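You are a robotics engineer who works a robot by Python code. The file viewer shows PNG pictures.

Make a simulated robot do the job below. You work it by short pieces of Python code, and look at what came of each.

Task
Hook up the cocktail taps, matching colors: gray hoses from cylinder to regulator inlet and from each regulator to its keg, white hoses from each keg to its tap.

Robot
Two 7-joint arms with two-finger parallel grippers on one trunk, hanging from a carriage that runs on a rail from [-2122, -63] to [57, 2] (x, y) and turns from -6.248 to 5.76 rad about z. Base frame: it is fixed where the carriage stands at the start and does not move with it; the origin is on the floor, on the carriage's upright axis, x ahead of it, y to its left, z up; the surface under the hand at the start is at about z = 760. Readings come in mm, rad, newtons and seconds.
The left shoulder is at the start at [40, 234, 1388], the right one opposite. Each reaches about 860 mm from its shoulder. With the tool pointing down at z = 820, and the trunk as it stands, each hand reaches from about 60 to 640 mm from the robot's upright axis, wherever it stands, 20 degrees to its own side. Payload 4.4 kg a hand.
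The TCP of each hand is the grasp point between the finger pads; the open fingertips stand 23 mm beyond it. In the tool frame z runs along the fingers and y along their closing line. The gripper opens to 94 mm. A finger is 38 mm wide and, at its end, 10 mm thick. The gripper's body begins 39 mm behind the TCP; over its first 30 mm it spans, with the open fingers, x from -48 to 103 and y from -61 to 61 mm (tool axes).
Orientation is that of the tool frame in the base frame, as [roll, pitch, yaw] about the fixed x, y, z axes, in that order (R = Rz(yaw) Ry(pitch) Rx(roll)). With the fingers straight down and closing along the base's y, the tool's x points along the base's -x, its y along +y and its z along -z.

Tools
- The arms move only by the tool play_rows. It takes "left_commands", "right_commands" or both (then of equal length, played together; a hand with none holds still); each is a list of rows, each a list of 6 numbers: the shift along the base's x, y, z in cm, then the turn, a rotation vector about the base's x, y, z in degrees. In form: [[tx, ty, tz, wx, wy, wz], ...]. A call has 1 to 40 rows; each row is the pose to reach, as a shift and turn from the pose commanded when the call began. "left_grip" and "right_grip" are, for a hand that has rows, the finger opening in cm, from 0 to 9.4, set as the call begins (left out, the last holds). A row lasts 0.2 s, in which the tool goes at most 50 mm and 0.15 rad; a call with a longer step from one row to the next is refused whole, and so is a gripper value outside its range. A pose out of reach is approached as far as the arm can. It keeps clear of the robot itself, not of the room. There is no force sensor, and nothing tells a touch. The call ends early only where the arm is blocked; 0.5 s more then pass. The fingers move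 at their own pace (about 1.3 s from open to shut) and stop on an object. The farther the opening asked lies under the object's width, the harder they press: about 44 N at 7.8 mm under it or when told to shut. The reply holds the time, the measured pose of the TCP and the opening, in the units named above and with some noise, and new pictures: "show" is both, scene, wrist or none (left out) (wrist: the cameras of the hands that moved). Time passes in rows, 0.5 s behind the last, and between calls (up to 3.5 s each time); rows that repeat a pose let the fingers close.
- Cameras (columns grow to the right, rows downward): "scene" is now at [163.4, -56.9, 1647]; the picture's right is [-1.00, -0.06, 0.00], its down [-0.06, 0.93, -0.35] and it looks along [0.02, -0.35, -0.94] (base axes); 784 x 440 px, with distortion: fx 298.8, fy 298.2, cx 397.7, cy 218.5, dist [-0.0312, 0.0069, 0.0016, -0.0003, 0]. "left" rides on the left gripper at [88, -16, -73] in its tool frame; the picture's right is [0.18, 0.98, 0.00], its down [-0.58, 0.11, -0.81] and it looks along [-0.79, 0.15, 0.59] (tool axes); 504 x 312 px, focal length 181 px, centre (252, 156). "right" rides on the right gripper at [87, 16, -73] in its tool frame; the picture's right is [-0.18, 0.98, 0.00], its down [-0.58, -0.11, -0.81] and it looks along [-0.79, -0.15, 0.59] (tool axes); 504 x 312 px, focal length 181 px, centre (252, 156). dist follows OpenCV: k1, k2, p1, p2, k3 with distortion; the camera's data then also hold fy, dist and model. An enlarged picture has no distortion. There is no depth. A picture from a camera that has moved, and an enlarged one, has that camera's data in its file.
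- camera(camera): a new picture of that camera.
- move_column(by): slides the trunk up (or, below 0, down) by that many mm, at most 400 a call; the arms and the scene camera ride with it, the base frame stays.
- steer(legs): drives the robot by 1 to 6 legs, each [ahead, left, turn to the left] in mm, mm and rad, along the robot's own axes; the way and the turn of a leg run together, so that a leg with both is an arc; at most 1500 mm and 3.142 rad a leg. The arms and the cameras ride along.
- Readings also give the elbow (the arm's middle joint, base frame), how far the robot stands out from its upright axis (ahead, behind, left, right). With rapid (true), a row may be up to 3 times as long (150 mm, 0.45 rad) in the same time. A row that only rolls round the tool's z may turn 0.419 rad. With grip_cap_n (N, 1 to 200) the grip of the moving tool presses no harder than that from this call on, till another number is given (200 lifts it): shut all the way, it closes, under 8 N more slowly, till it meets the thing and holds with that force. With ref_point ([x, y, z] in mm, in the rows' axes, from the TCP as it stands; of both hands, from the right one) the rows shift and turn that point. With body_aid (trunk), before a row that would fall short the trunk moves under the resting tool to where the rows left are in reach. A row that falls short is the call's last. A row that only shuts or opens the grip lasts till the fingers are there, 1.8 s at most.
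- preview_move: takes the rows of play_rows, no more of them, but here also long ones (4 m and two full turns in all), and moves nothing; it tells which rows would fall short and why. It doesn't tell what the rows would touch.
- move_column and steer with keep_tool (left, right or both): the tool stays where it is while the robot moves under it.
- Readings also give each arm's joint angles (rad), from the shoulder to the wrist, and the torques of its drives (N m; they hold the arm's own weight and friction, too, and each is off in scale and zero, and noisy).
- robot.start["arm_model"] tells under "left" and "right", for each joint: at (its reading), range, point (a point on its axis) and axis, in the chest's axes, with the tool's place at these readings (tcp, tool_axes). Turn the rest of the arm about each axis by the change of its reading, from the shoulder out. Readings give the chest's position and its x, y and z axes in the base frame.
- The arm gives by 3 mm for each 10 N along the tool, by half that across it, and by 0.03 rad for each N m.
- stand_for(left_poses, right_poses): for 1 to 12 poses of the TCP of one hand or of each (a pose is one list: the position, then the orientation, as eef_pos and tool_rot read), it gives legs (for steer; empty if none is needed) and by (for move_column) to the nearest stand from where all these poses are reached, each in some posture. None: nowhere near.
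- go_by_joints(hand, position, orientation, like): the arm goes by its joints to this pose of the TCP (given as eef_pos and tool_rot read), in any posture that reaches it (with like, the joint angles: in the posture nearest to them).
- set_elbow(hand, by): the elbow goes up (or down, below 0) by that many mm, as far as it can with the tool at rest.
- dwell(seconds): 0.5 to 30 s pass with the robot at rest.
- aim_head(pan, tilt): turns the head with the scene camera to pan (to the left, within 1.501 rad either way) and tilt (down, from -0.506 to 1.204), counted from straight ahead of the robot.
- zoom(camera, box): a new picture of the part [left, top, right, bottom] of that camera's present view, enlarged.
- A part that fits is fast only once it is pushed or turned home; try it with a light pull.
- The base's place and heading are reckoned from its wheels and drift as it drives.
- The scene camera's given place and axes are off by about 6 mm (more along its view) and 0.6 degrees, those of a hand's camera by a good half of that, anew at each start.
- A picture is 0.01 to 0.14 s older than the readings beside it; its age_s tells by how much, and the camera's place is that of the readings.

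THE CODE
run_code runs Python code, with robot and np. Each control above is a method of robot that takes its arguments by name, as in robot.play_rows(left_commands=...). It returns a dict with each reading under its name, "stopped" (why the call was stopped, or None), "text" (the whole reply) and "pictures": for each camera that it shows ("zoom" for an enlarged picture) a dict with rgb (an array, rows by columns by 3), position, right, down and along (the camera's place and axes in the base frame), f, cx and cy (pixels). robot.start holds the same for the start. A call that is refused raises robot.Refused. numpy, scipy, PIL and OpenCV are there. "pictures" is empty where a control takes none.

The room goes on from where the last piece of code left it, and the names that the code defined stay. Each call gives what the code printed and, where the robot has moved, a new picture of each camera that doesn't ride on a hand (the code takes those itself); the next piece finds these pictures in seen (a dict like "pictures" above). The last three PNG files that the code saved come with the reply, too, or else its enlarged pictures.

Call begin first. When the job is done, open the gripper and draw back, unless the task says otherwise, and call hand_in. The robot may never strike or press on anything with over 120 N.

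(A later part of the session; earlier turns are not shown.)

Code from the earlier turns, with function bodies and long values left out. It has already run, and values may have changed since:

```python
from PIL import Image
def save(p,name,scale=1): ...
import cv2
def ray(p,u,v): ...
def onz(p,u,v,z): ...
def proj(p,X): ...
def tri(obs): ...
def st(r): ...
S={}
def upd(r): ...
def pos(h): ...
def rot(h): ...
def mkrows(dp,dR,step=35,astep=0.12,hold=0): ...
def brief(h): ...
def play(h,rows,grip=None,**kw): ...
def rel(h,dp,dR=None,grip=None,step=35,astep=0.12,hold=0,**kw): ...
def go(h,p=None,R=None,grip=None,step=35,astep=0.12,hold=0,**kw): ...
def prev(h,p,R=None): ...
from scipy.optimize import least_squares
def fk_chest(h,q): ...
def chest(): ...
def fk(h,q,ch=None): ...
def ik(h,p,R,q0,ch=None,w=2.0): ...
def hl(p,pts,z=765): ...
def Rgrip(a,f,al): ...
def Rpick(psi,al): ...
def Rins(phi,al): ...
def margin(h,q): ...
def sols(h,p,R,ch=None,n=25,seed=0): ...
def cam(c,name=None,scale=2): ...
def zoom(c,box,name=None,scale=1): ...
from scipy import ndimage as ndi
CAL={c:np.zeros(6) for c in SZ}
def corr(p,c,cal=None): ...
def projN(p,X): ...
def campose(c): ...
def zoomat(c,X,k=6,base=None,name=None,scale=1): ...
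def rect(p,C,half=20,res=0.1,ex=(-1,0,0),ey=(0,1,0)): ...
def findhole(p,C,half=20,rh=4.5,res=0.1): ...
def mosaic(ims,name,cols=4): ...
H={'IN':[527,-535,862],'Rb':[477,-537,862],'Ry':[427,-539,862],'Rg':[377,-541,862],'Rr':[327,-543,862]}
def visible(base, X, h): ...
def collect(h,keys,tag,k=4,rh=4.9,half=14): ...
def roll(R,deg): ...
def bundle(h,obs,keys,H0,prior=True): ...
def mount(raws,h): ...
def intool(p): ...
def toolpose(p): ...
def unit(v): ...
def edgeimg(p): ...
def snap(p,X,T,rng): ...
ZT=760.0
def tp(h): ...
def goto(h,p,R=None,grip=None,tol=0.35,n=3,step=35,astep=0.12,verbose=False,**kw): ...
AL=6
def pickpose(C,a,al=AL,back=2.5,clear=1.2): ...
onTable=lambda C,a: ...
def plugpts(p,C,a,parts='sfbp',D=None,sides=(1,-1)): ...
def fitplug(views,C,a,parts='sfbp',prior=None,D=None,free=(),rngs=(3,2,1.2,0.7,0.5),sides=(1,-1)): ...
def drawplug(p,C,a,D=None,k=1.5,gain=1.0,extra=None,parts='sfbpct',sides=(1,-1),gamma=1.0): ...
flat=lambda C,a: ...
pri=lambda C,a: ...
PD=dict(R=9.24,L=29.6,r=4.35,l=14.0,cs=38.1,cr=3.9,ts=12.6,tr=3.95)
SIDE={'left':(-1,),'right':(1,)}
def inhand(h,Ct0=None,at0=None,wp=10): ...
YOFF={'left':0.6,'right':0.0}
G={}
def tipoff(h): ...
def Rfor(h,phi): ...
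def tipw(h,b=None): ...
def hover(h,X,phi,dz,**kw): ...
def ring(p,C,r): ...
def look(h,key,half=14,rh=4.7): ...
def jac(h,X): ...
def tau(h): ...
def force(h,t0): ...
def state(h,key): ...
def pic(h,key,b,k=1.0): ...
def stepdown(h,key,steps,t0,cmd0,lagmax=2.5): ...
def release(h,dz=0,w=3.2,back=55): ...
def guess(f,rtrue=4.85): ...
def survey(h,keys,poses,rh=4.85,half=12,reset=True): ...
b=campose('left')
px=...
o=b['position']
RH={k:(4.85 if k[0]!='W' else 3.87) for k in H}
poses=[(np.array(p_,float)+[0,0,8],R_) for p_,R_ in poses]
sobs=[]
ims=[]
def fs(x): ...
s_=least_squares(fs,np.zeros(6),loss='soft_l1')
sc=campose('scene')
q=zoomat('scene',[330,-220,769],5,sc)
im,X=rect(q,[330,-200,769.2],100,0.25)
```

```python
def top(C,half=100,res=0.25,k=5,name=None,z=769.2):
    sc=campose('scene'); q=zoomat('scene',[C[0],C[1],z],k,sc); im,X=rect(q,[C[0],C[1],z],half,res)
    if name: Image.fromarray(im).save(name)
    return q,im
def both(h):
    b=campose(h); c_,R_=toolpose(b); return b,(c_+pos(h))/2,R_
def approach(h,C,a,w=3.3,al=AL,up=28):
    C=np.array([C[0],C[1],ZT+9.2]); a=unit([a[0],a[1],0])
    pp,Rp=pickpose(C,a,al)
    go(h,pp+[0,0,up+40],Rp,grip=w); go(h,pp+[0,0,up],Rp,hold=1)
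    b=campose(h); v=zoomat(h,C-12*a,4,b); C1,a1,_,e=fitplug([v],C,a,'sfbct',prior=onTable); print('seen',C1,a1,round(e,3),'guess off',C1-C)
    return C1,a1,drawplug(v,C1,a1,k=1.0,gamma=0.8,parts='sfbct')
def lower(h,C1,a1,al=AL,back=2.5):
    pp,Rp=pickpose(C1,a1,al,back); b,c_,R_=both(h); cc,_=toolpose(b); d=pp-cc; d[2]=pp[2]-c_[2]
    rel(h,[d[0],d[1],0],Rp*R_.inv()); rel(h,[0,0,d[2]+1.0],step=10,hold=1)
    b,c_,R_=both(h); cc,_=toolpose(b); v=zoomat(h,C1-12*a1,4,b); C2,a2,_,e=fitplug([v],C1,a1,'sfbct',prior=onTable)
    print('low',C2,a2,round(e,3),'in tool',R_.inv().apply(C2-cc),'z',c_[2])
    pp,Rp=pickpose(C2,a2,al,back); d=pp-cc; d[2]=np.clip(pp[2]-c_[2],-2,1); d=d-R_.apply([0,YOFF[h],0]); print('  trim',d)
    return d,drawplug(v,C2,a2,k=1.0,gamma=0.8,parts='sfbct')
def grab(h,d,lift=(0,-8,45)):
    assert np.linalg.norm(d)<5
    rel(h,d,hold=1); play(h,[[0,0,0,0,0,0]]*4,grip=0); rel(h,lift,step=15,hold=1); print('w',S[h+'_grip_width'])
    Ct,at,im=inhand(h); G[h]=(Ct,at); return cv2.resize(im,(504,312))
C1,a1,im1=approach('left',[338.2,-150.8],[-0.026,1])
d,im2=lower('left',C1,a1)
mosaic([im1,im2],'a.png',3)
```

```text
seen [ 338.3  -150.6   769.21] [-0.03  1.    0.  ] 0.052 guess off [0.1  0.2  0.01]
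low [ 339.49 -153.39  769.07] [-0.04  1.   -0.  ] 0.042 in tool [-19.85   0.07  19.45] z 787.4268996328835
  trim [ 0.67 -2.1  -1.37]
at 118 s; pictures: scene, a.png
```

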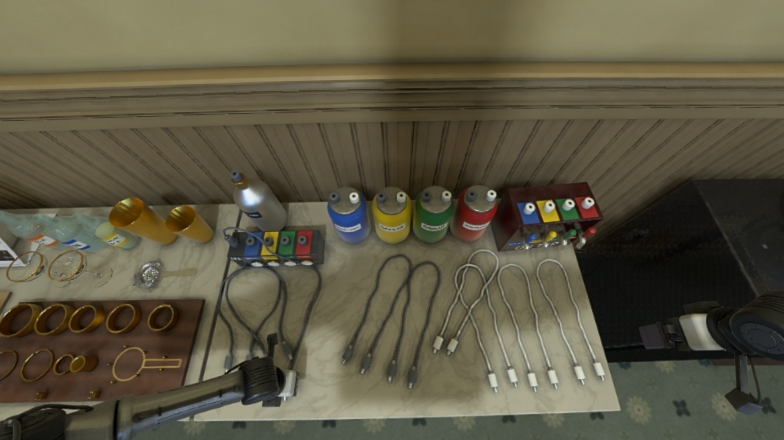

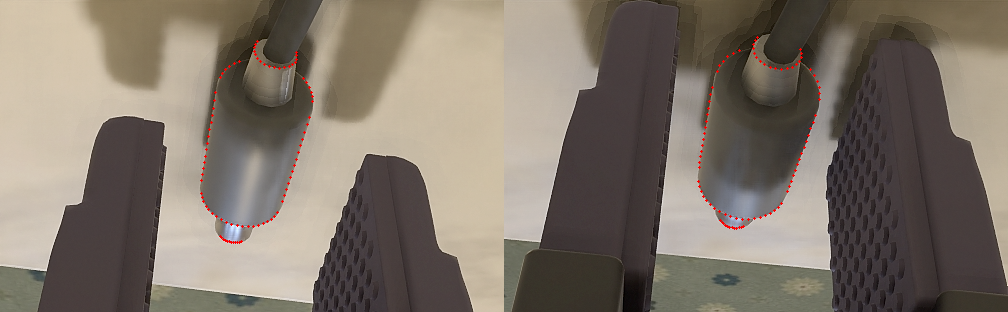

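```python
onTable=lambda C,a:np.array([a[2]*20,(C[2]-ZT-9.2)*0.3])
def trim(h,C1,a1,al=AL,back=2.5):
    b,c_,R_=both(h); cc,_=toolpose(b); v=zoomat(h,C1-12*a1,4,b); best=None
    for dy in (0,-1.5,1.5):
        r_=fitplug([v],C1+dy*a1,a1,'sfbct',prior=onTable,rngs=(2,1.5,1,0.7,0.5,0.4))
        if best is None or r_[3]<best[3]: best=r_
    C2,a2,_,e=best; print('low',C2,a2,round(e,3),'in tool',R_.inv().apply(C2-cc),'z',round(c_[2],1))
    pp,Rp=pickpose(C2,a2,al,back); d=pp-cc; d[2]=np.clip(((pp[2]-c_[2])*2+(pp[2]+C2[2]-ZT-9.2-cc[2]))/3,-2,1); d=d-R_.apply([0,YOFF[h],0]); print('  trim',d)
    return d,drawplug(v,C2,a2,k=1.0,gamma=0.8,parts='sfbct')
def lower(h,C1,a1,al=AL,back=2.5):
    pp,Rp=pickpose(C1,a1,al,back); b,c_,R_=both(h); cc,_=toolpose(b); d=pp-cc-R_.apply([0,YOFF[h],0]); d[2]=pp[2]-c_[2]
    rel(h,[d[0],d[1],0],Rp*R_.inv()); rel(h,[0,0,d[2]+1.0],step=10,hold=1)
    return trim(h,C1,a1,al,back)
d,im2=trim('left',C1,a1)
im3=grab('left',d)
mosaic([im2,im3],'a.png',3)
```

```text
low [ 339.38 -152.7   768.62] [-0.04  1.    0.  ] 0.017 in tool [-20.49   0.16  19.96] z 787.4
  trim [ 0.56 -1.42 -1.24]
w 17.1
in hand [-22.72   0.8   19.89] [-1.    0.    0.08] pitch 4.9 fit 0.062
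at 121 s; pictures: scene, a.png
```

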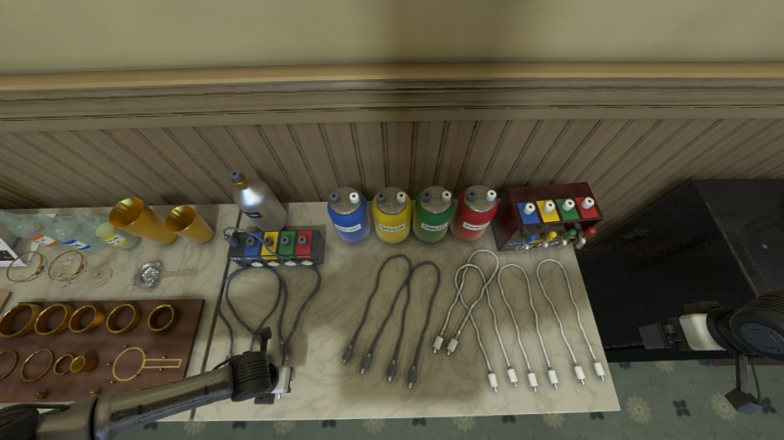

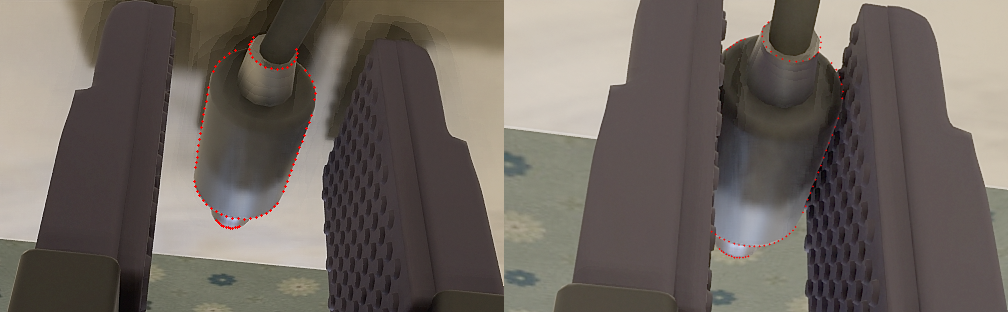

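```python
go('left',[310,-260,950]); go('left',[290,-400,1100],Rins(-90,40)); brief('left')
sc=campose('scene'); zoomat('scene',[380,-480,900],2.5,sc,'a.png',1.3)
go('left',[280,-500,1200],Rins(-90,30)); brief('left')
sc=campose('scene'); zoomat('scene',[380,-520,950],2.2,sc,'b.png',1.3); b=campose('left'); save(b,'c.png',2)
```

```text
left pos [ 288.  -400.4 1097.2] rpy [-3.138, -0.874, -1.574] w 17.1 q [0.606, 1.061, -1.196, 2.454, 0.066, -1.368, -1.772] elb [593.0, -157.6, 1214.4] stopped None
left pos [ 279.9 -498.7 1202.2] rpy [-3.134, -1.044, -1.574] w 17.1 q [0.878, 0.967, -1.096, 2.332, 0.232, -1.374, -1.894] elb [574.0, -222.5, 1239.5] stopped None
at 129 s; pictures: scene, a.png, b.png, c.png
```

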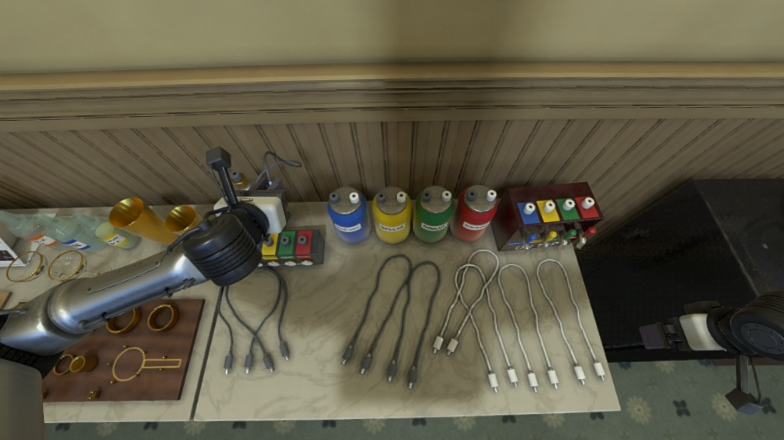

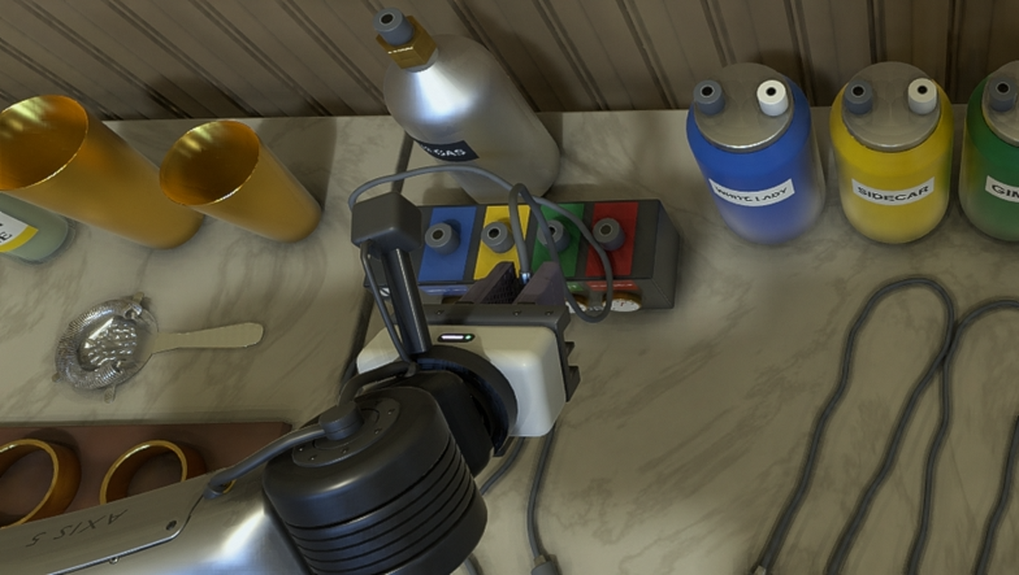

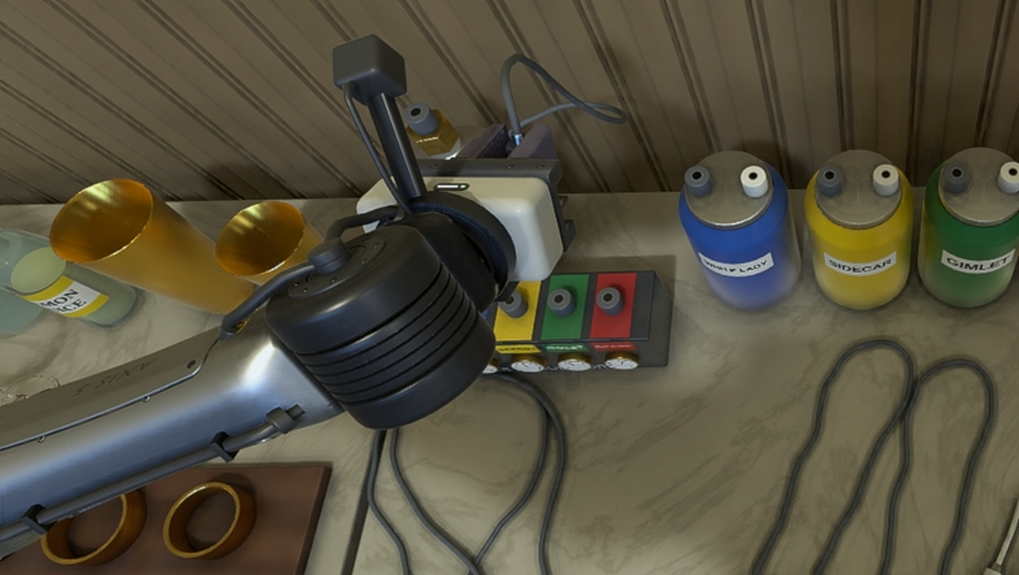

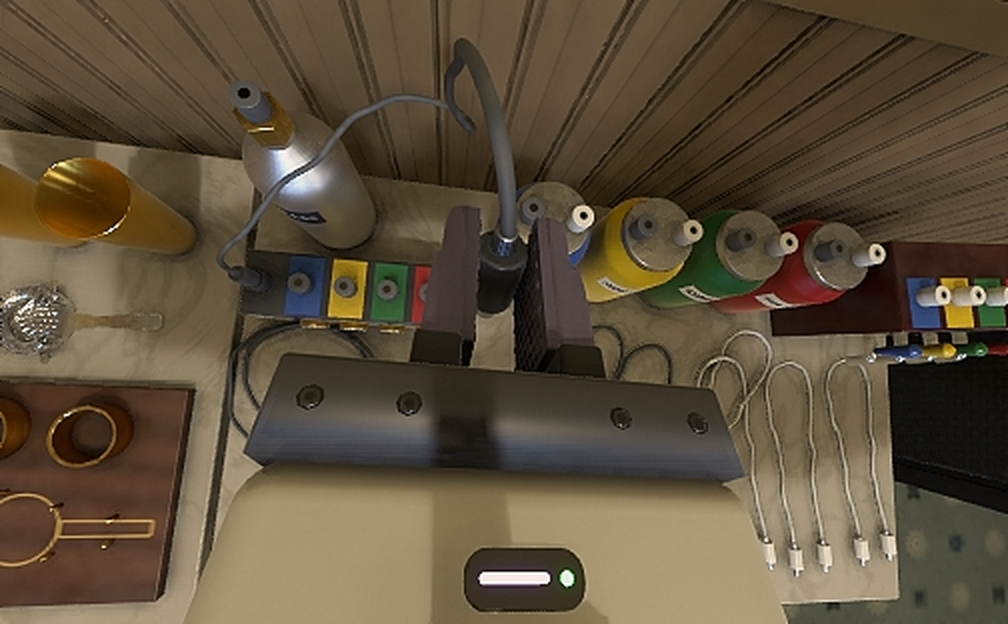

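```python
H['CY'][2]=1029.5
hover('left',H['CY']+np.array([-130,20,0]),-90,60); hover('left',H['CY']+np.array([-30,0,0]),-90,40); hover('left',H['CY'],-90,20,step=20,hold=1); brief('left')
Ct,at,im0=inhand('left',*G['left']); 
f,T,im=look('left','CY',rh=4.85); b=campose('left')
mosaic([im0,im],'a.png',2); save(b,'b.png',2)
```

```text
left pos [ 472.8 -642.7 1085.8] rpy [3.113, -1.485, -1.538] w 17.1 q [0.555, 0.923, -0.846, 1.484, -0.796, -0.408, -1.246] elb [564.6, -179.4, 1182.0] stopped None
in hand [-23.74   0.88  20.76] [-1.   -0.01  0.06] pitch 3.4 fit 0.055
hole [ 470.35 -660.78 1029.5 ] r 4.92 score 0.74 fit 0.052 tip [ 470.53 -659.56 1049.64] d [ -0.18  -1.22 -20.14] axis [  -0.4    0.  -100. ]
at 135 s; pictures: scene, a.png, b.png
```

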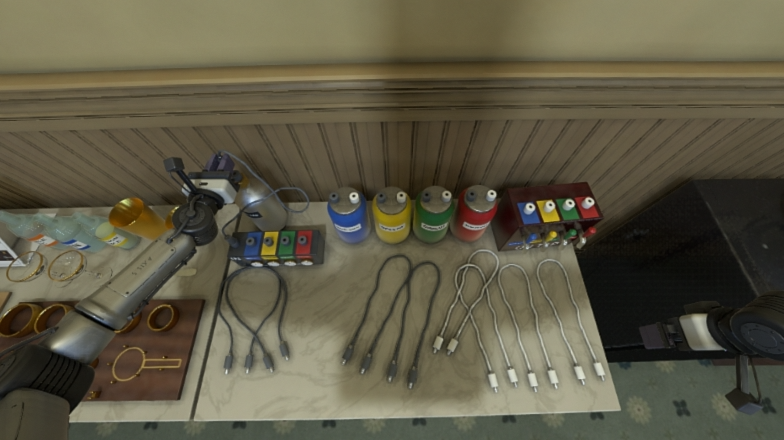

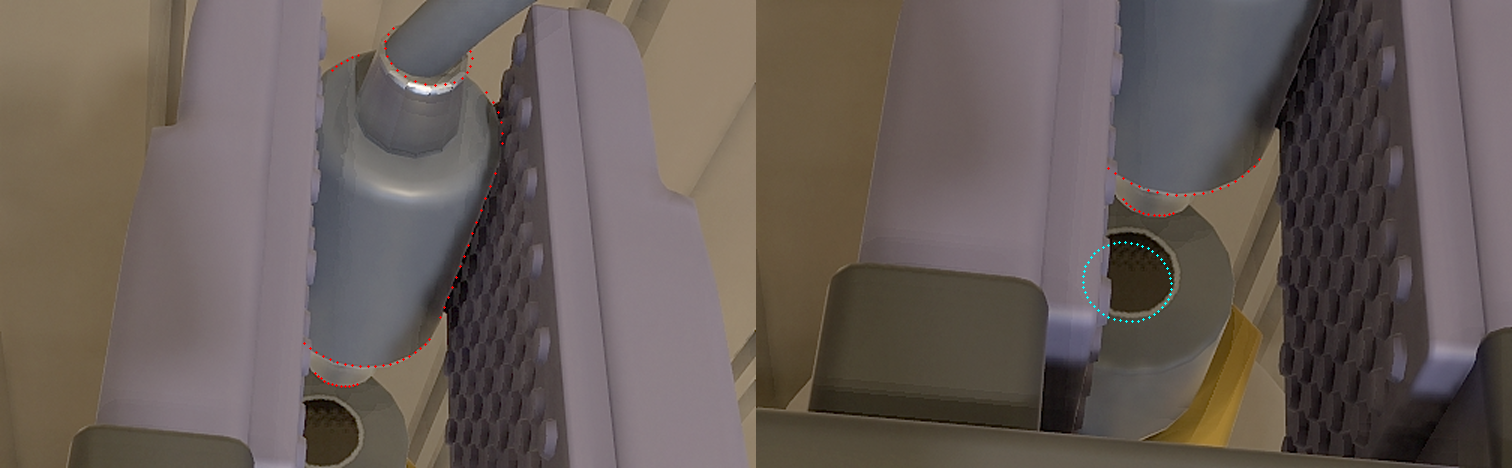

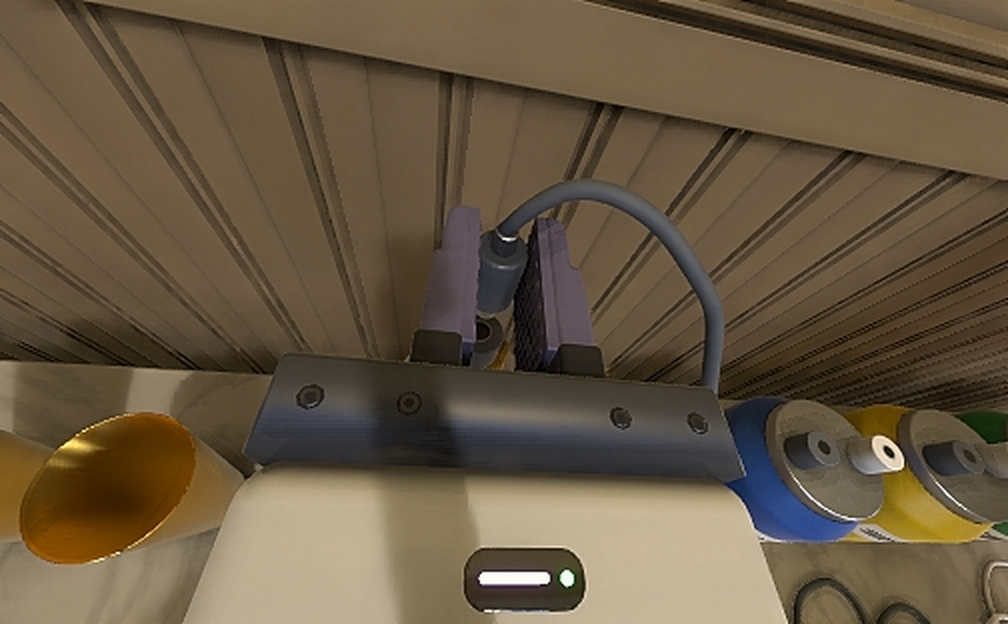

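```python
def align(h,key,f=None,T=None):
    ims=[]; rh=RH[key]
    if f is None: f,T,im=look(h,key,10,rh)
    for target in (11,4.5):
        d=f['X']-T
        assert np.hypot(*d[:2])<5 and f['score']>0.2,'bad hole'
        rel(h,[d[0],d[1],d[2]+target],step=6,hold=1); f,T,im=look(h,key,9,rh); ims.append(cv2.resize(im,(504,312)))
    d=f['X']-T
    return d,ims
def push(h,key,d):
    assert np.hypot(*d[:2])<1.6
    t0=tau(h); c=-d[2]; ims=[]; log=[]
    def step(dz,dxy=(0,0),picture=True):
        nonlocal c
        rel(h,[dxy[0],dxy[1],-dz],step=2.5,hold=1); c-=dz; b,e=state(h,key); F=force(h,t0); log.append((c,e[2],F[2]))
        print('  cmd',round(c,1),'tip-hole',e,'lag',round(e[2]-c,1),'F',F)
        if picture: ims.append(pic(h,key,b))
        return e[2],F
    z,F=step(c+5,d[:2]*0.7)
    if z>-2.3 and F[2]<-6: print('JAM at the mouth'); return False,c,ims
    z,F=step(6,picture=False)
    if z>-5.5: print('JAM'); return False,c,ims
    z1,F=step(8,picture=False); z2,F=step(3)
    if z2>-13 or z1-z2>1.4:
        z1=z2; z2,F=step(2.5)
        if z2>-13: print('NOT HOME'); return False,c,ims
    seat=(z1+z2)/2
    z3,F=step(c-(seat+3.2)); ok=z3<seat+1.6 and F[2]>3
    step(3.8,picture=False); print('seat',round(seat,1),'holds' if ok else 'CHECK')
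    return ok,c,ims
d,ims=align('left','CY',f,T)
ok,c,ims2=push('left','CY',d)
mosaic(ims+ims2,'a.png',3)
```

```text
hole [ 471.45 -659.56 1029.5 ] r 4.0 score 0.98 fit 0.28 tip [ 471.69 -660.91 1038.54] d [-0.24  1.35 -9.04] axis [  -0.5    0.  -100. ]
hole [ 471.69 -659.87 1029.5 ] r 3.76 score 0.76 fit 0.26 tip [ 471.63 -660.1  1034.71] d [ 0.06  0.23 -5.21] axis [  -0.6    0.2 -100. ]
  cmd -5.0 tip-hole [-0.88 -0.48 -3.94] lag 1.1 F [ 0.62  3.61 -1.1 ]
  cmd -11.0 tip-hole [-0.66 -0.97 -9.22] lag 1.8 F [ 1.52  2.99 -4.62]
  cmd -19.0 tip-hole [ -0.67  -0.23 -14.05] lag 4.9 F [  1.51  -0.34 -10.62]
  cmd -22.0 tip-hole [ -1.22  -0.52 -14.38] lag 7.6 F [  3.71  -2.98 -16.76]
  cmd -11.0 tip-hole [ -1.35   0.5  -14.22] lag -3.2 F [-0.18  6.46  8.6 ]
  cmd -14.8 tip-hole [ -0.98  -0.38 -14.42] lag 0.4 F [-1.23  5.37  5.48]
seat -14.2 holds
at 143 s; pictures: scene, a.png
```

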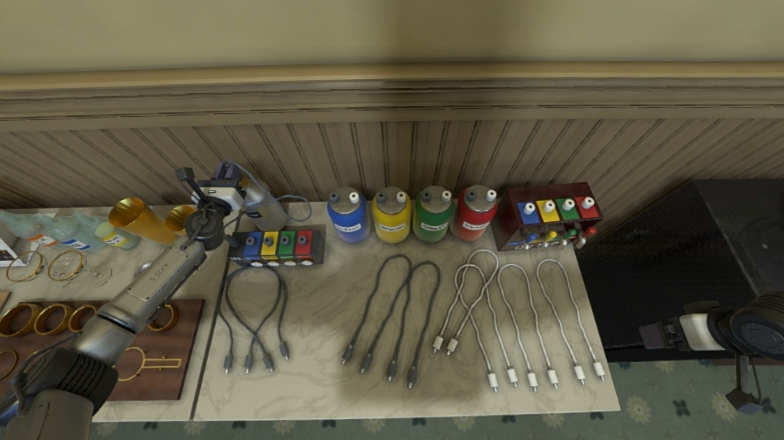

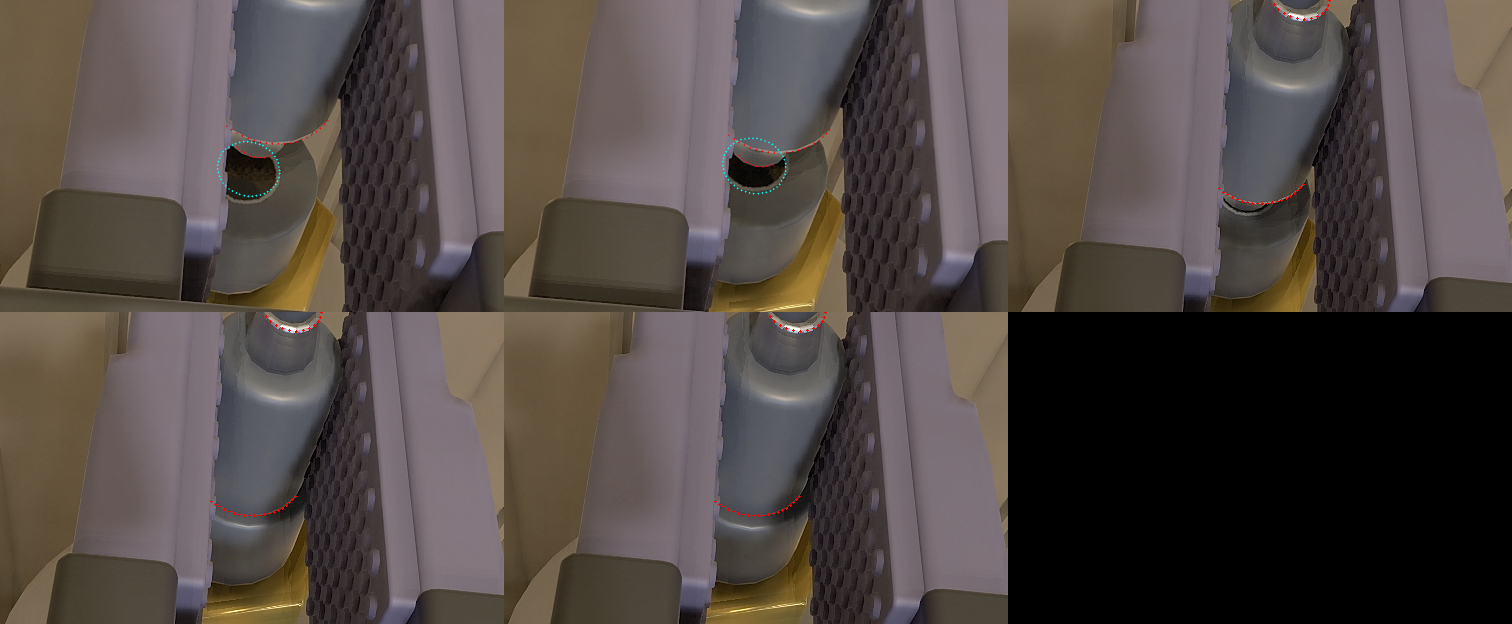

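```python
def unhidden(h,p,X):
    c_,R_=toolpose(p); o=R_.inv().apply(p['position']-c_); Xt=R_.inv().apply(X-c_); Ct,at=G[h]
    t=np.linspace(0.35,1,90)[None,:,None]; P=o+(Xt[:,None]-o)*t
    s_=(P-Ct)@at; rad=np.linalg.norm(P-Ct-s_[...,None]*at,axis=-1)
    hit=((s_<0.3)&(s_>-32)&(rad<PD['R']+0.7))|((s_>=0)&(s_<PD['l']+0.2)&(rad<PD['r']+0.7))
    hit|=(abs(P[...,0])<19.3)&(P[...,2]<23.5)&(abs(P[...,1]-Ct[1])>S[h+'_grip_width']/2-0.6)&(abs(P[...,1])<24)
    return ~hit.any(1)
def holefix(h,p,C,rh):
    C=np.array(C,float); t=np.linspace(0,2*np.pi,90,endpoint=False); U=np.c_[np.cos(t),np.sin(t),0*t]
    g=np.log(cv2.GaussianBlur(p['rgb'].astype(np.float32).mean(2),(0,0),0.8)+12)
    def samp(X): uv=projN(p,X)-0.5; return ndi.map_coordinates(g,[uv[...,1],uv[...,0]],order=1,mode='nearest')
    vis=unhidden(h,p,C+U*(rh+0.3)); best=(-9,C)
    for it,(span,st_) in enumerate(((3.6,0.3),(0.6,0.1))):
        off=np.array([[x,y,0] for x in np.arange(-span,span+1e-6,st_) for y in np.arange(-span,span+1e-6,st_)])
        Cs=best[1]+off; Uv=U[vis]
        sc_=np.clip(samp(Cs[:,None]+Uv*(rh+0.3))-samp(Cs[:,None]+Uv*(rh-0.35)),-0.3,0.6).mean(1)
        best=(sc_.max(),Cs[sc_.argmax()]); vis=unhidden(h,p,best[1]+U*(rh+0.3))
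    c=best[1].copy(); Uv=U[vis]; r=np.arange(-0.6,0.61,0.04)
    for it in range(2):
        pr_=samp(c+Uv[:,None]*(rh+r)[None,:,None]); k=ndi.gaussian_filter1d(pr_,2,axis=1,order=1).argmax(1); P=(c+Uv*(rh+r[k])[:,None])[:,:2]
        s=least_squares(lambda x:np.hypot(*(P-x).T)-rh,c[:2],loss='cauchy',f_scale=0.1); c[:2]=s.x
    return dict(X=c,score=best[0],fit=np.median(abs(s.fun)),n=int(vis.sum()),pts=c+Uv*rh,r=rh)
def look(h,key,half=None,rh=None):
    rh=RH[key]; b=campose(h); T=tipw(h,b); p=zoomat(h,(np.array(H[key])+T)/2,6,b)
    # half of the camera's height noise is taken out by the TCP reading
    c_,R_=toolpose(b); dz=(c_[2]-pos(h)[2])/2; f=holefix(h,p,np.array(H[key])+[0,0,dz],rh); ax=R_.apply(G[h][1])
    print('hole',f['X'],'n',f['n'],'score',round(float(f['score']),2),'fit',round(f['fit'],3),'d',f['X']-T,'axis',np.round(ax*100,1))
    im=drawplug(p,c_+R_.apply(G[h][0]),ax,k=1.0,gamma=0.7,sides=SIDE[h],parts='ft',extra=f['pts'][::3])
    return f,T,im
release('left'); b=campose('left'); p=zoomat('left',H['CY']+np.array([0,0,10]),4,b,'a.png',1.5)
go('left',[490,-480,1100]); go('left',[520,-300,1050],Rins(-90,50)); 
sc=campose('scene'); zoomat('scene',[330,-450,800],2.2,sc,'b.png',1.5)
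```

```text
at 148 s; pictures: scene, a.png, b.png
```

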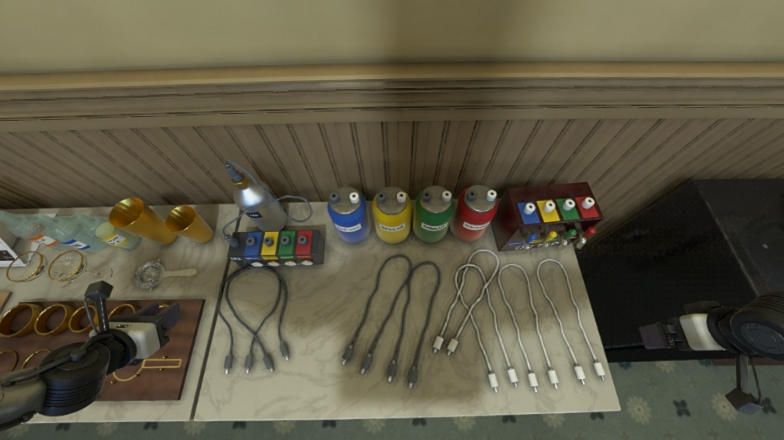

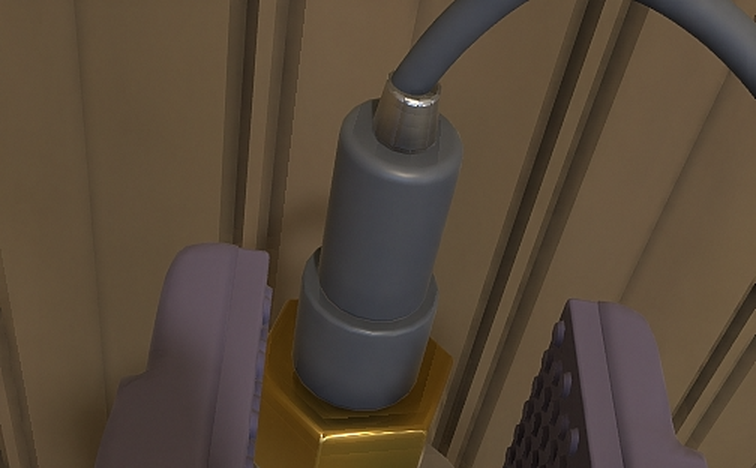

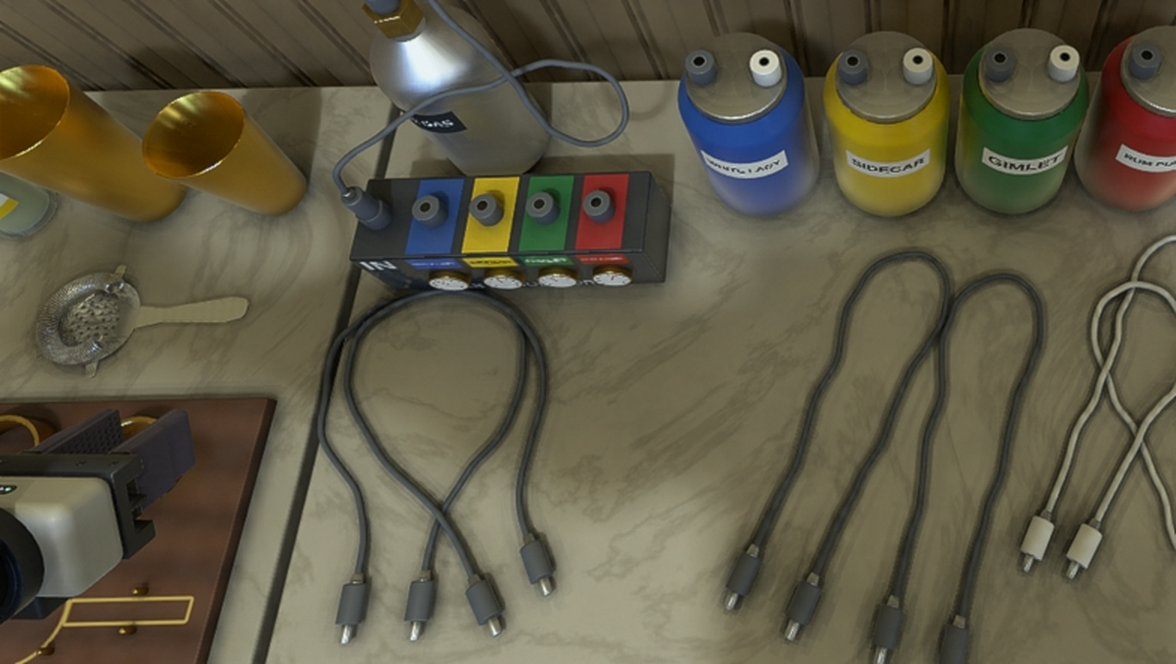

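```python
def topgrid(C,half=110,res=0.25,k=4.5,name='a.png'):
    q,im=top(C,half,res,k); im=im.copy(); n=im.shape[0]
    for x in range(int(np.ceil((C[0]-half)/20))*20,int(C[0]+half)+1,20):
        u=int((C[0]-x+half)/res); cv2.line(im,(u,0),(u,8),(255,255,0),1); cv2.putText(im,str(x),(u-14,22),0,0.42,(255,255,0),1)
    for y in range(int(np.ceil((C[1]-half)/20))*20,int(C[1]+half)+1,20):
        v=int((y-C[1]+half)/res); cv2.line(im,(0,v),(8,v),(255,255,0),1); cv2.putText(im,str(y),(10,v+4),0,0.42,(255,255,0),1)
    Image.fromarray(im).save(name)
    global TOP; TOP=(q,np.array(C[:2],float),half,res); return q
def fromtop(sh,bk,D=None):
    q,C,half,res=TOP; W=lambda p:np.array([C[0]+half-p[0]*res,C[1]-half+p[1]*res,769.2])
    C0=W(sh); a0=unit(C0-W(bk))
    C1,a1,_,e=fitplug([q],C0,a0,'sfbp',prior=lambda C,a:np.array([a[2]*60,(C[2]-769.2)*3]),rngs=(2,1.5,1,1),D=D); print('top',C0,'->',C1,a1,round(e,2)); return C1,a1
topgrid([420,-250]);
```

```text
at 148 s; pictures: a.png
```

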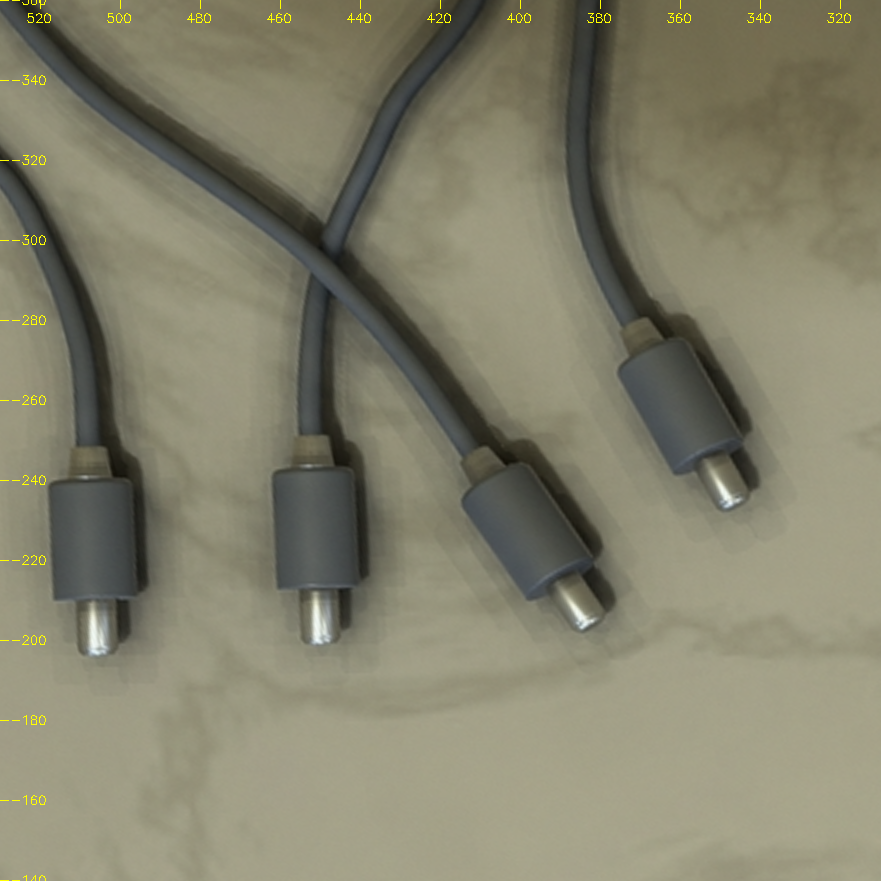

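```python
C0,a0=fromtop((562,582),(478,455))
go('left',[420,-250,920],Rpick(110,6))
C1,a1,im1=approach('left',C0,a0,w=3.1)
d,im2=lower('left',C1,a1)
im3=grab('left',d,lift=(0,0,45)); brief('left')
mosaic([im1,im2,im3],'a.png',3)
```

```text
top [ 389.5 -214.5  769.2] -> [ 388.91 -214.12  769.2 ] [-0.56  0.83 -0.  ] 0.2
seen [ 389.3  -215.96  769.18] [-0.57  0.82  0.  ] 0.03 guess off [ 0.39 -1.84 -0.02]
low [ 388.74 -215.95  768.98] [-0.57  0.82  0.  ] 0.032 in tool [-21.59   1.04  21.51] z 788.0
  trim [-0.36 -0.43 -2.  ]
w 17.2
in hand [-23.2    0.7   19.26] [-1.   -0.01  0.08] pitch 4.7 fit 0.055
left pos [ 402.9 -237.2  830.4] rpy [3.14, 0.103, -0.957] w 17.2 q [-0.197, 0.951, -0.606, 1.887, 0.744, -1.182, -1.908] elb [575.7, -7.9, 1147.5] stopped None
at 157 s; pictures: scene, a.png
```

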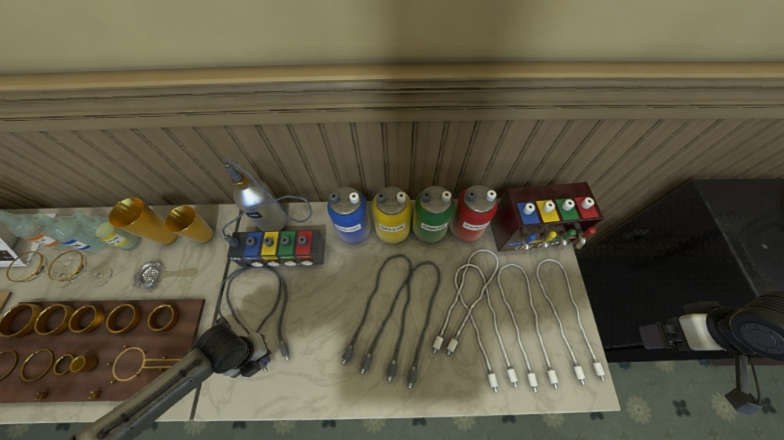

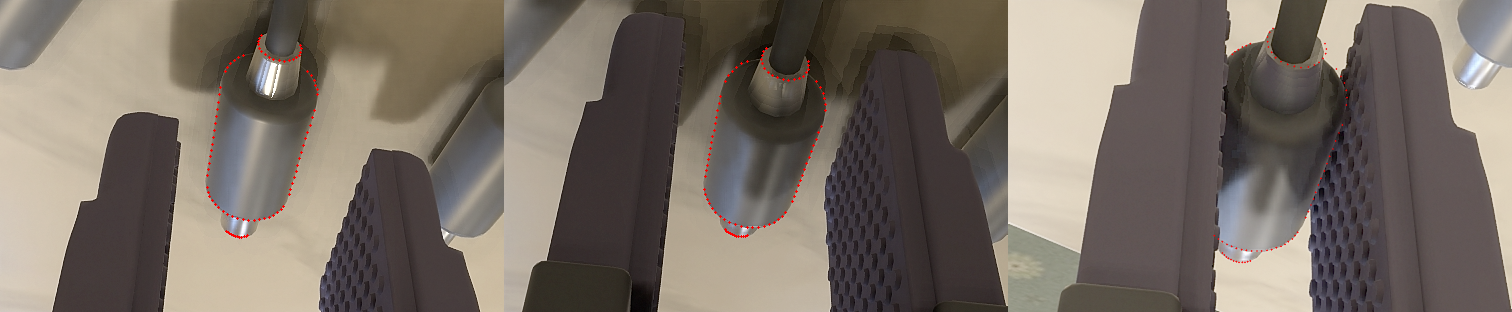

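```python
go('left',[410,-280,930],Rpick(100,6)); go('left',[440,-340,980],Rins(-90,40)); hover('left',H['Rb']+np.array([10,90,0]),-88,60); brief('left')
sc=campose('scene'); zoomat('scene',[420,-400,830],2.5,sc,'a.png',1.3); b=campose('left'); save(b,'b.png',2)
```

```text
left pos [ 482.9 -432.9  966.4] rpy [3.116, -1.485, -1.503] w 17.2 q [-0.321, 0.384, 0.19, 1.728, -0.956, 0.087, -1.768] elb [423.0, 43.0, 1042.9] stopped None
at 164 s; pictures: scene, a.png, b.png
```

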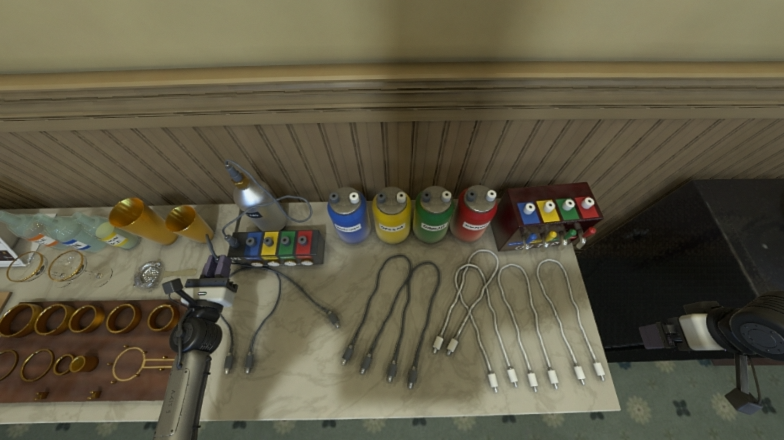

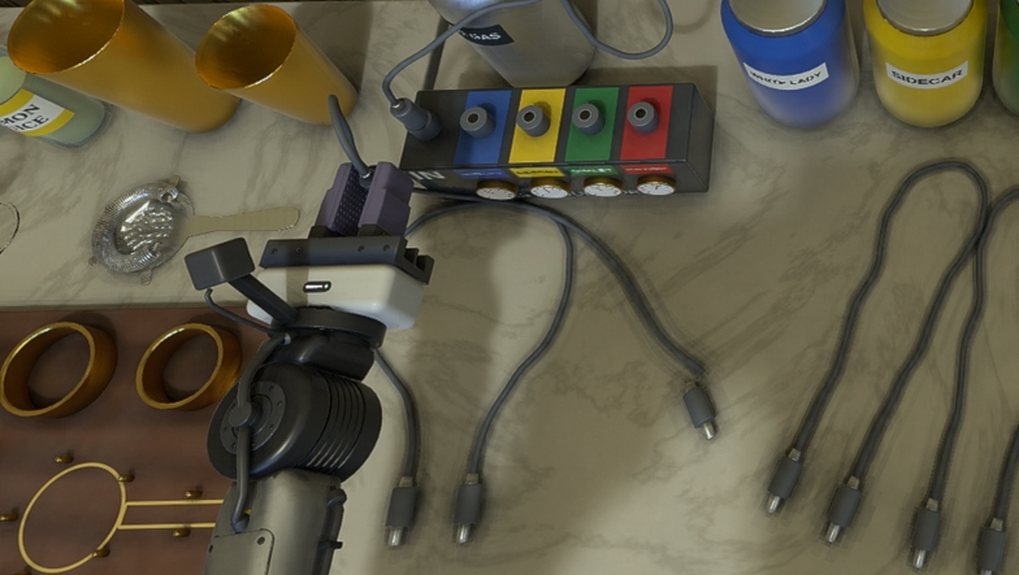

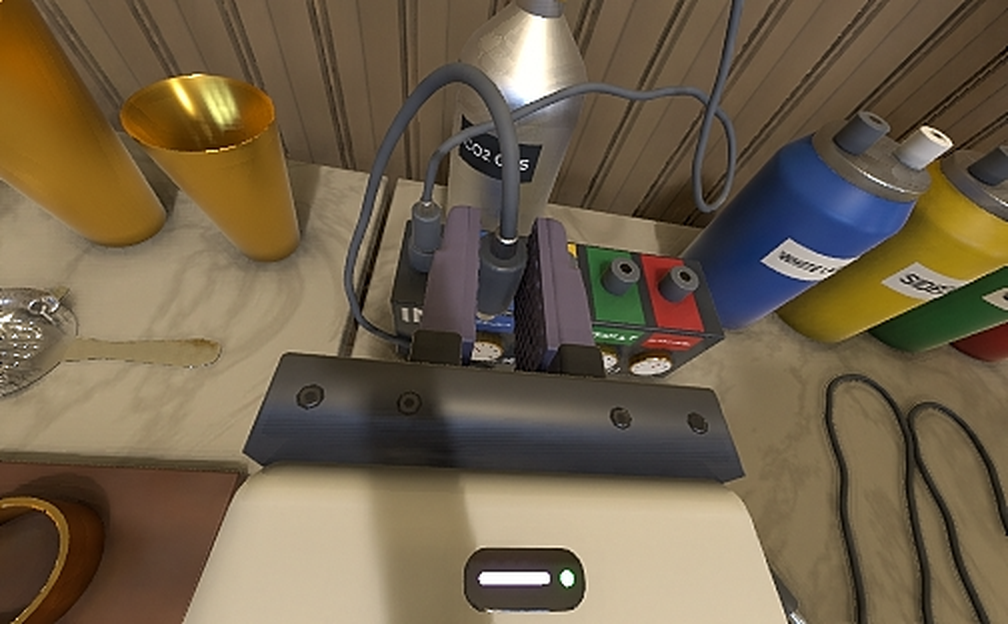

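```python
r=upd(robot.set_elbow(hand='left',by=150)); brief('left')
hover('left',H['Rb']+np.array([-8,40,0]),-88,35); hover('left',H['Rb'],-88,20,step=15,hold=1); brief('left')
f,T,im=look('left','Rb'); b=campose('left')
mosaic([im,b['rgb']],'a.png',2)
sc=campose('scene'); zoomat('scene',[450,-480,870],3.5,sc,'b.png',1.2)
```

```text
left pos [ 483.4 -433.5  966.5] rpy [3.102, -1.484, -1.494] w 17.2 q [-0.328, 0.421, 0.155, 1.731, -0.539, 0.056, -2.154] elb [436.5, 46.9, 1047.7] stopped None
left pos [ 474.5 -521.2  926.8] rpy [-3.061, -1.489, -1.623] w 17.2 q [-0.038, 0.335, 0.099, 1.389, -0.618, 0.166, -2.204] elb [407.9, -52.6, 1026.8] stopped None
hole [ 472.84 -540.58  868.53] n 48 score 0.6 fit 0.047 d [  0.06  -0.96 -19.44] axis [   1.2   -0.1 -100. ]
at 168 s; pictures: scene, a.png, b.png
```

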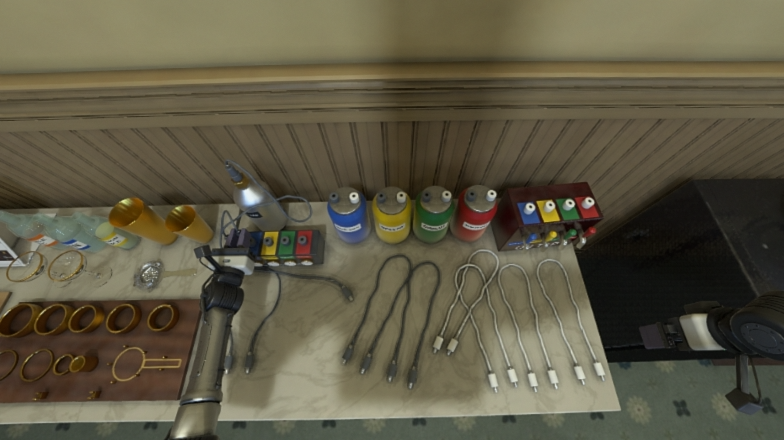

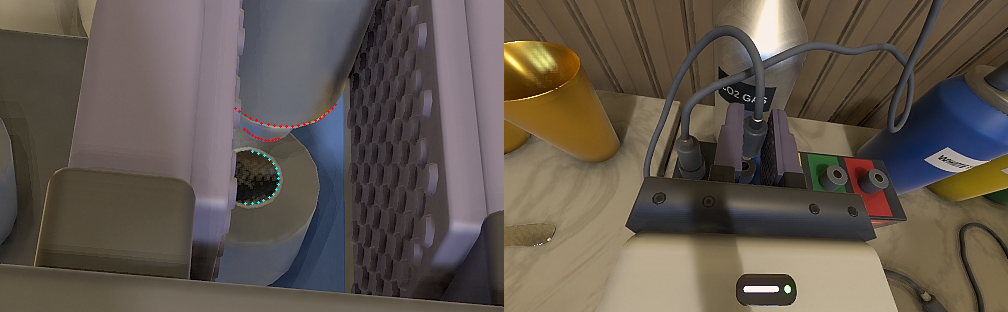

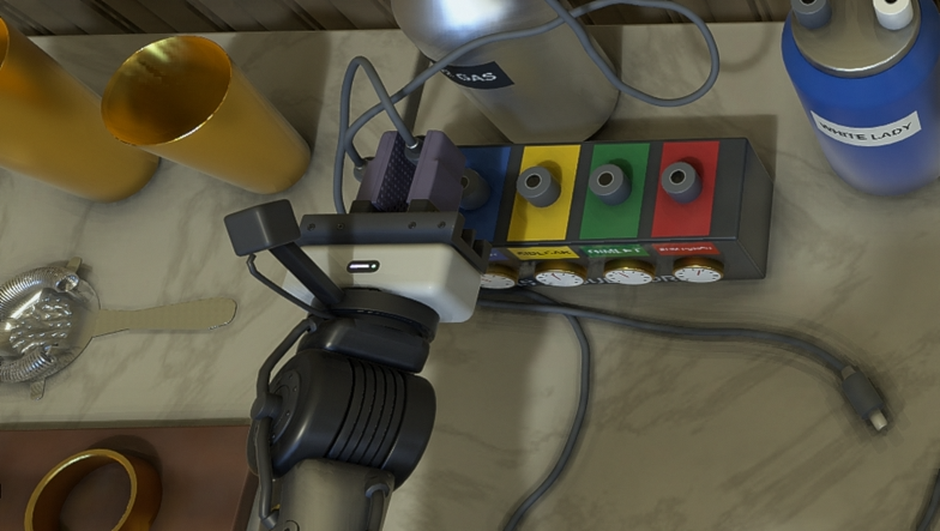

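```python
def align(h,key,f=None,T=None):
    ims=[]
    if f is None: f,T,im=look(h,key)
    for target in (11,4.5):
        d=f['X']-T
        assert np.hypot(*d[:2])<5 and f['score']>0.15,'bad hole'
        rel(h,[d[0],d[1],d[2]+target],step=6,hold=1); f,T,im=look(h,key); ims.append(im)
    d=f['X']-T
    if np.hypot(*d[:2])>0.9 and f['score']>0.15:
        rel(h,[d[0]*0.8,d[1]*0.8,0],hold=1); f,T,im=look(h,key); ims[-1]=im; d=f['X']-T
    assert f['score']>0.15,'hole unclear'
    return d,ims
d,ims=align('left','Rb',f,T)
ok,c,ims2=push('left','Rb',d)
mosaic(ims+ims2,'a.png',3)
```

```text
hole [ 473.63 -541.09  868.77] n 32 score 0.6 fit 0.04 d [ 0.32  0.08 -9.97] axis [   1.1   -0.  -100. ]
hole [ 473.2  -540.1   868.92] n 27 score 0.6 fit 0.035 d [ 0.28 -0.72 -5.85] axis [   1.1   -0.2 -100. ]
  cmd -5.0 tip-hole [-0.83 -1.43 -6.07] lag -1.1 F [ 0.29 -6.18 -6.57]
  cmd -11.0 tip-hole [ 0.03 -0.69 -8.93] lag 2.1 F [  0.49  -5.17 -10.64]
  cmd -19.0 tip-hole [ -0.28  -0.49 -13.46] lag 5.5 F [  2.31 -11.52 -20.37]
  cmd -22.0 tip-hole [  0.73  -0.12 -13.67] lag 8.3 F [  2.6  -14.06 -27.05]
  cmd -10.4 tip-hole [ -0.37   0.52 -13.51] lag -3.1 F [-1.04 -3.78  1.45]
  cmd -14.2 tip-hole [  0.16   0.04 -13.88] lag 0.3 F [-1.1  -1.7  -1.88]
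seat -13.6 CHECK
at 176 s; pictures: scene, a.png
```

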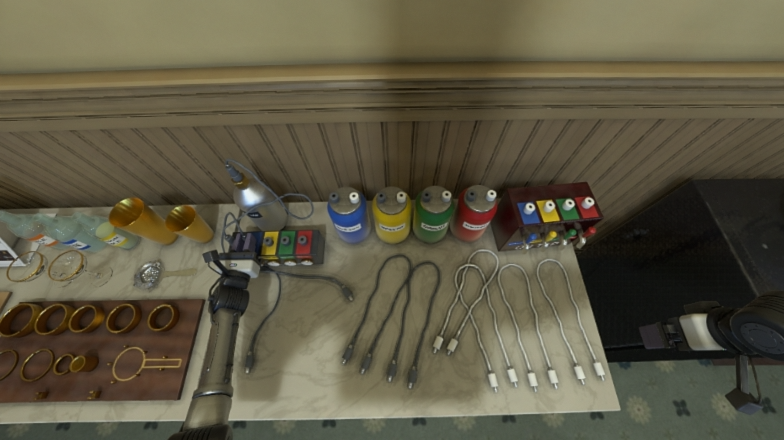

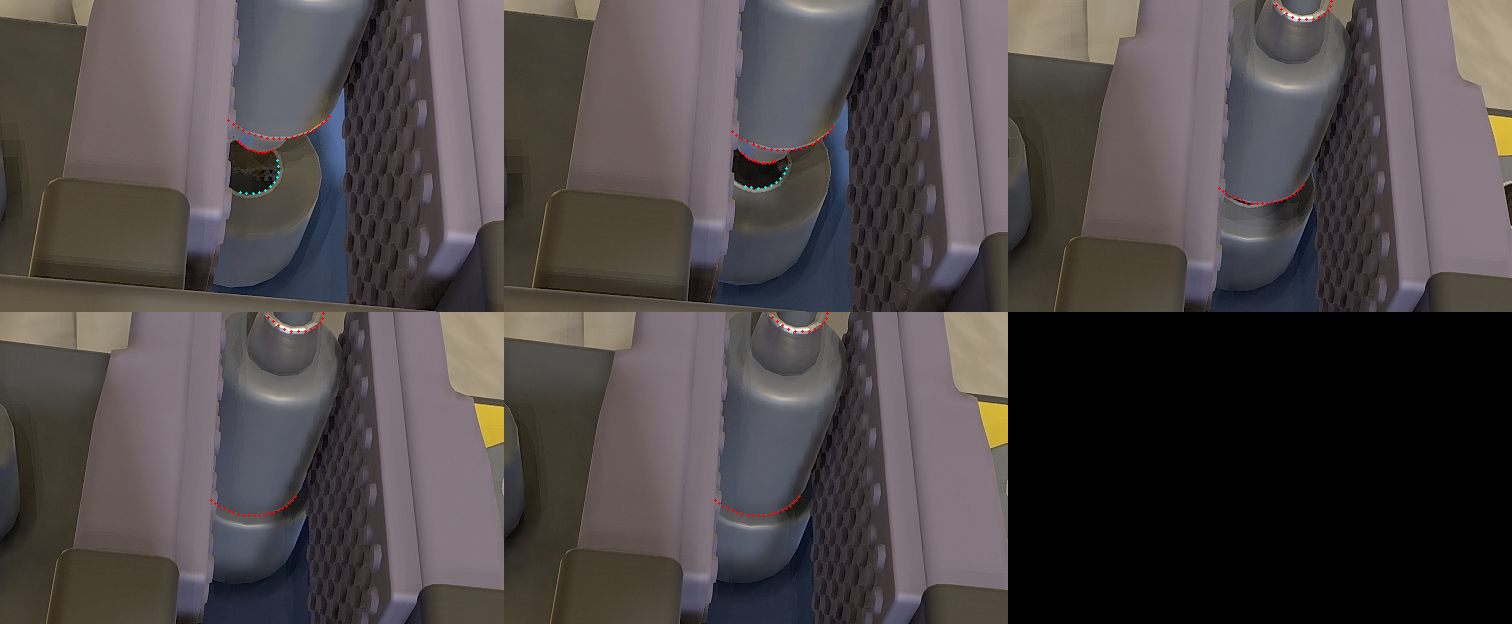

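```python
def check(h,key,k=4):
    b=campose(h); return zoomat(h,H[key]+np.array([0,0,10]),k,b)['rgb']
release('left'); im=check('left','Rb'); 
go('left',[480,-350,980]); brief('left')
topgrid([200,-390],name='b.png')
sc=campose('scene'); p=zoomat('scene',[380,-480,800],2.5,sc); mosaic([im,p['rgb']],'a.png',2)
```

```text
left pos [ 481.9 -349.   979.7] rpy [-3.067, -1.49, -1.615] w 31.9 q [-0.562, 0.372, 0.271, 1.904, -0.513, 0.122, -2.187] elb [422.2, 123.3, 1071.3] stopped None
at 180 s; pictures: scene, b.png, a.png
```

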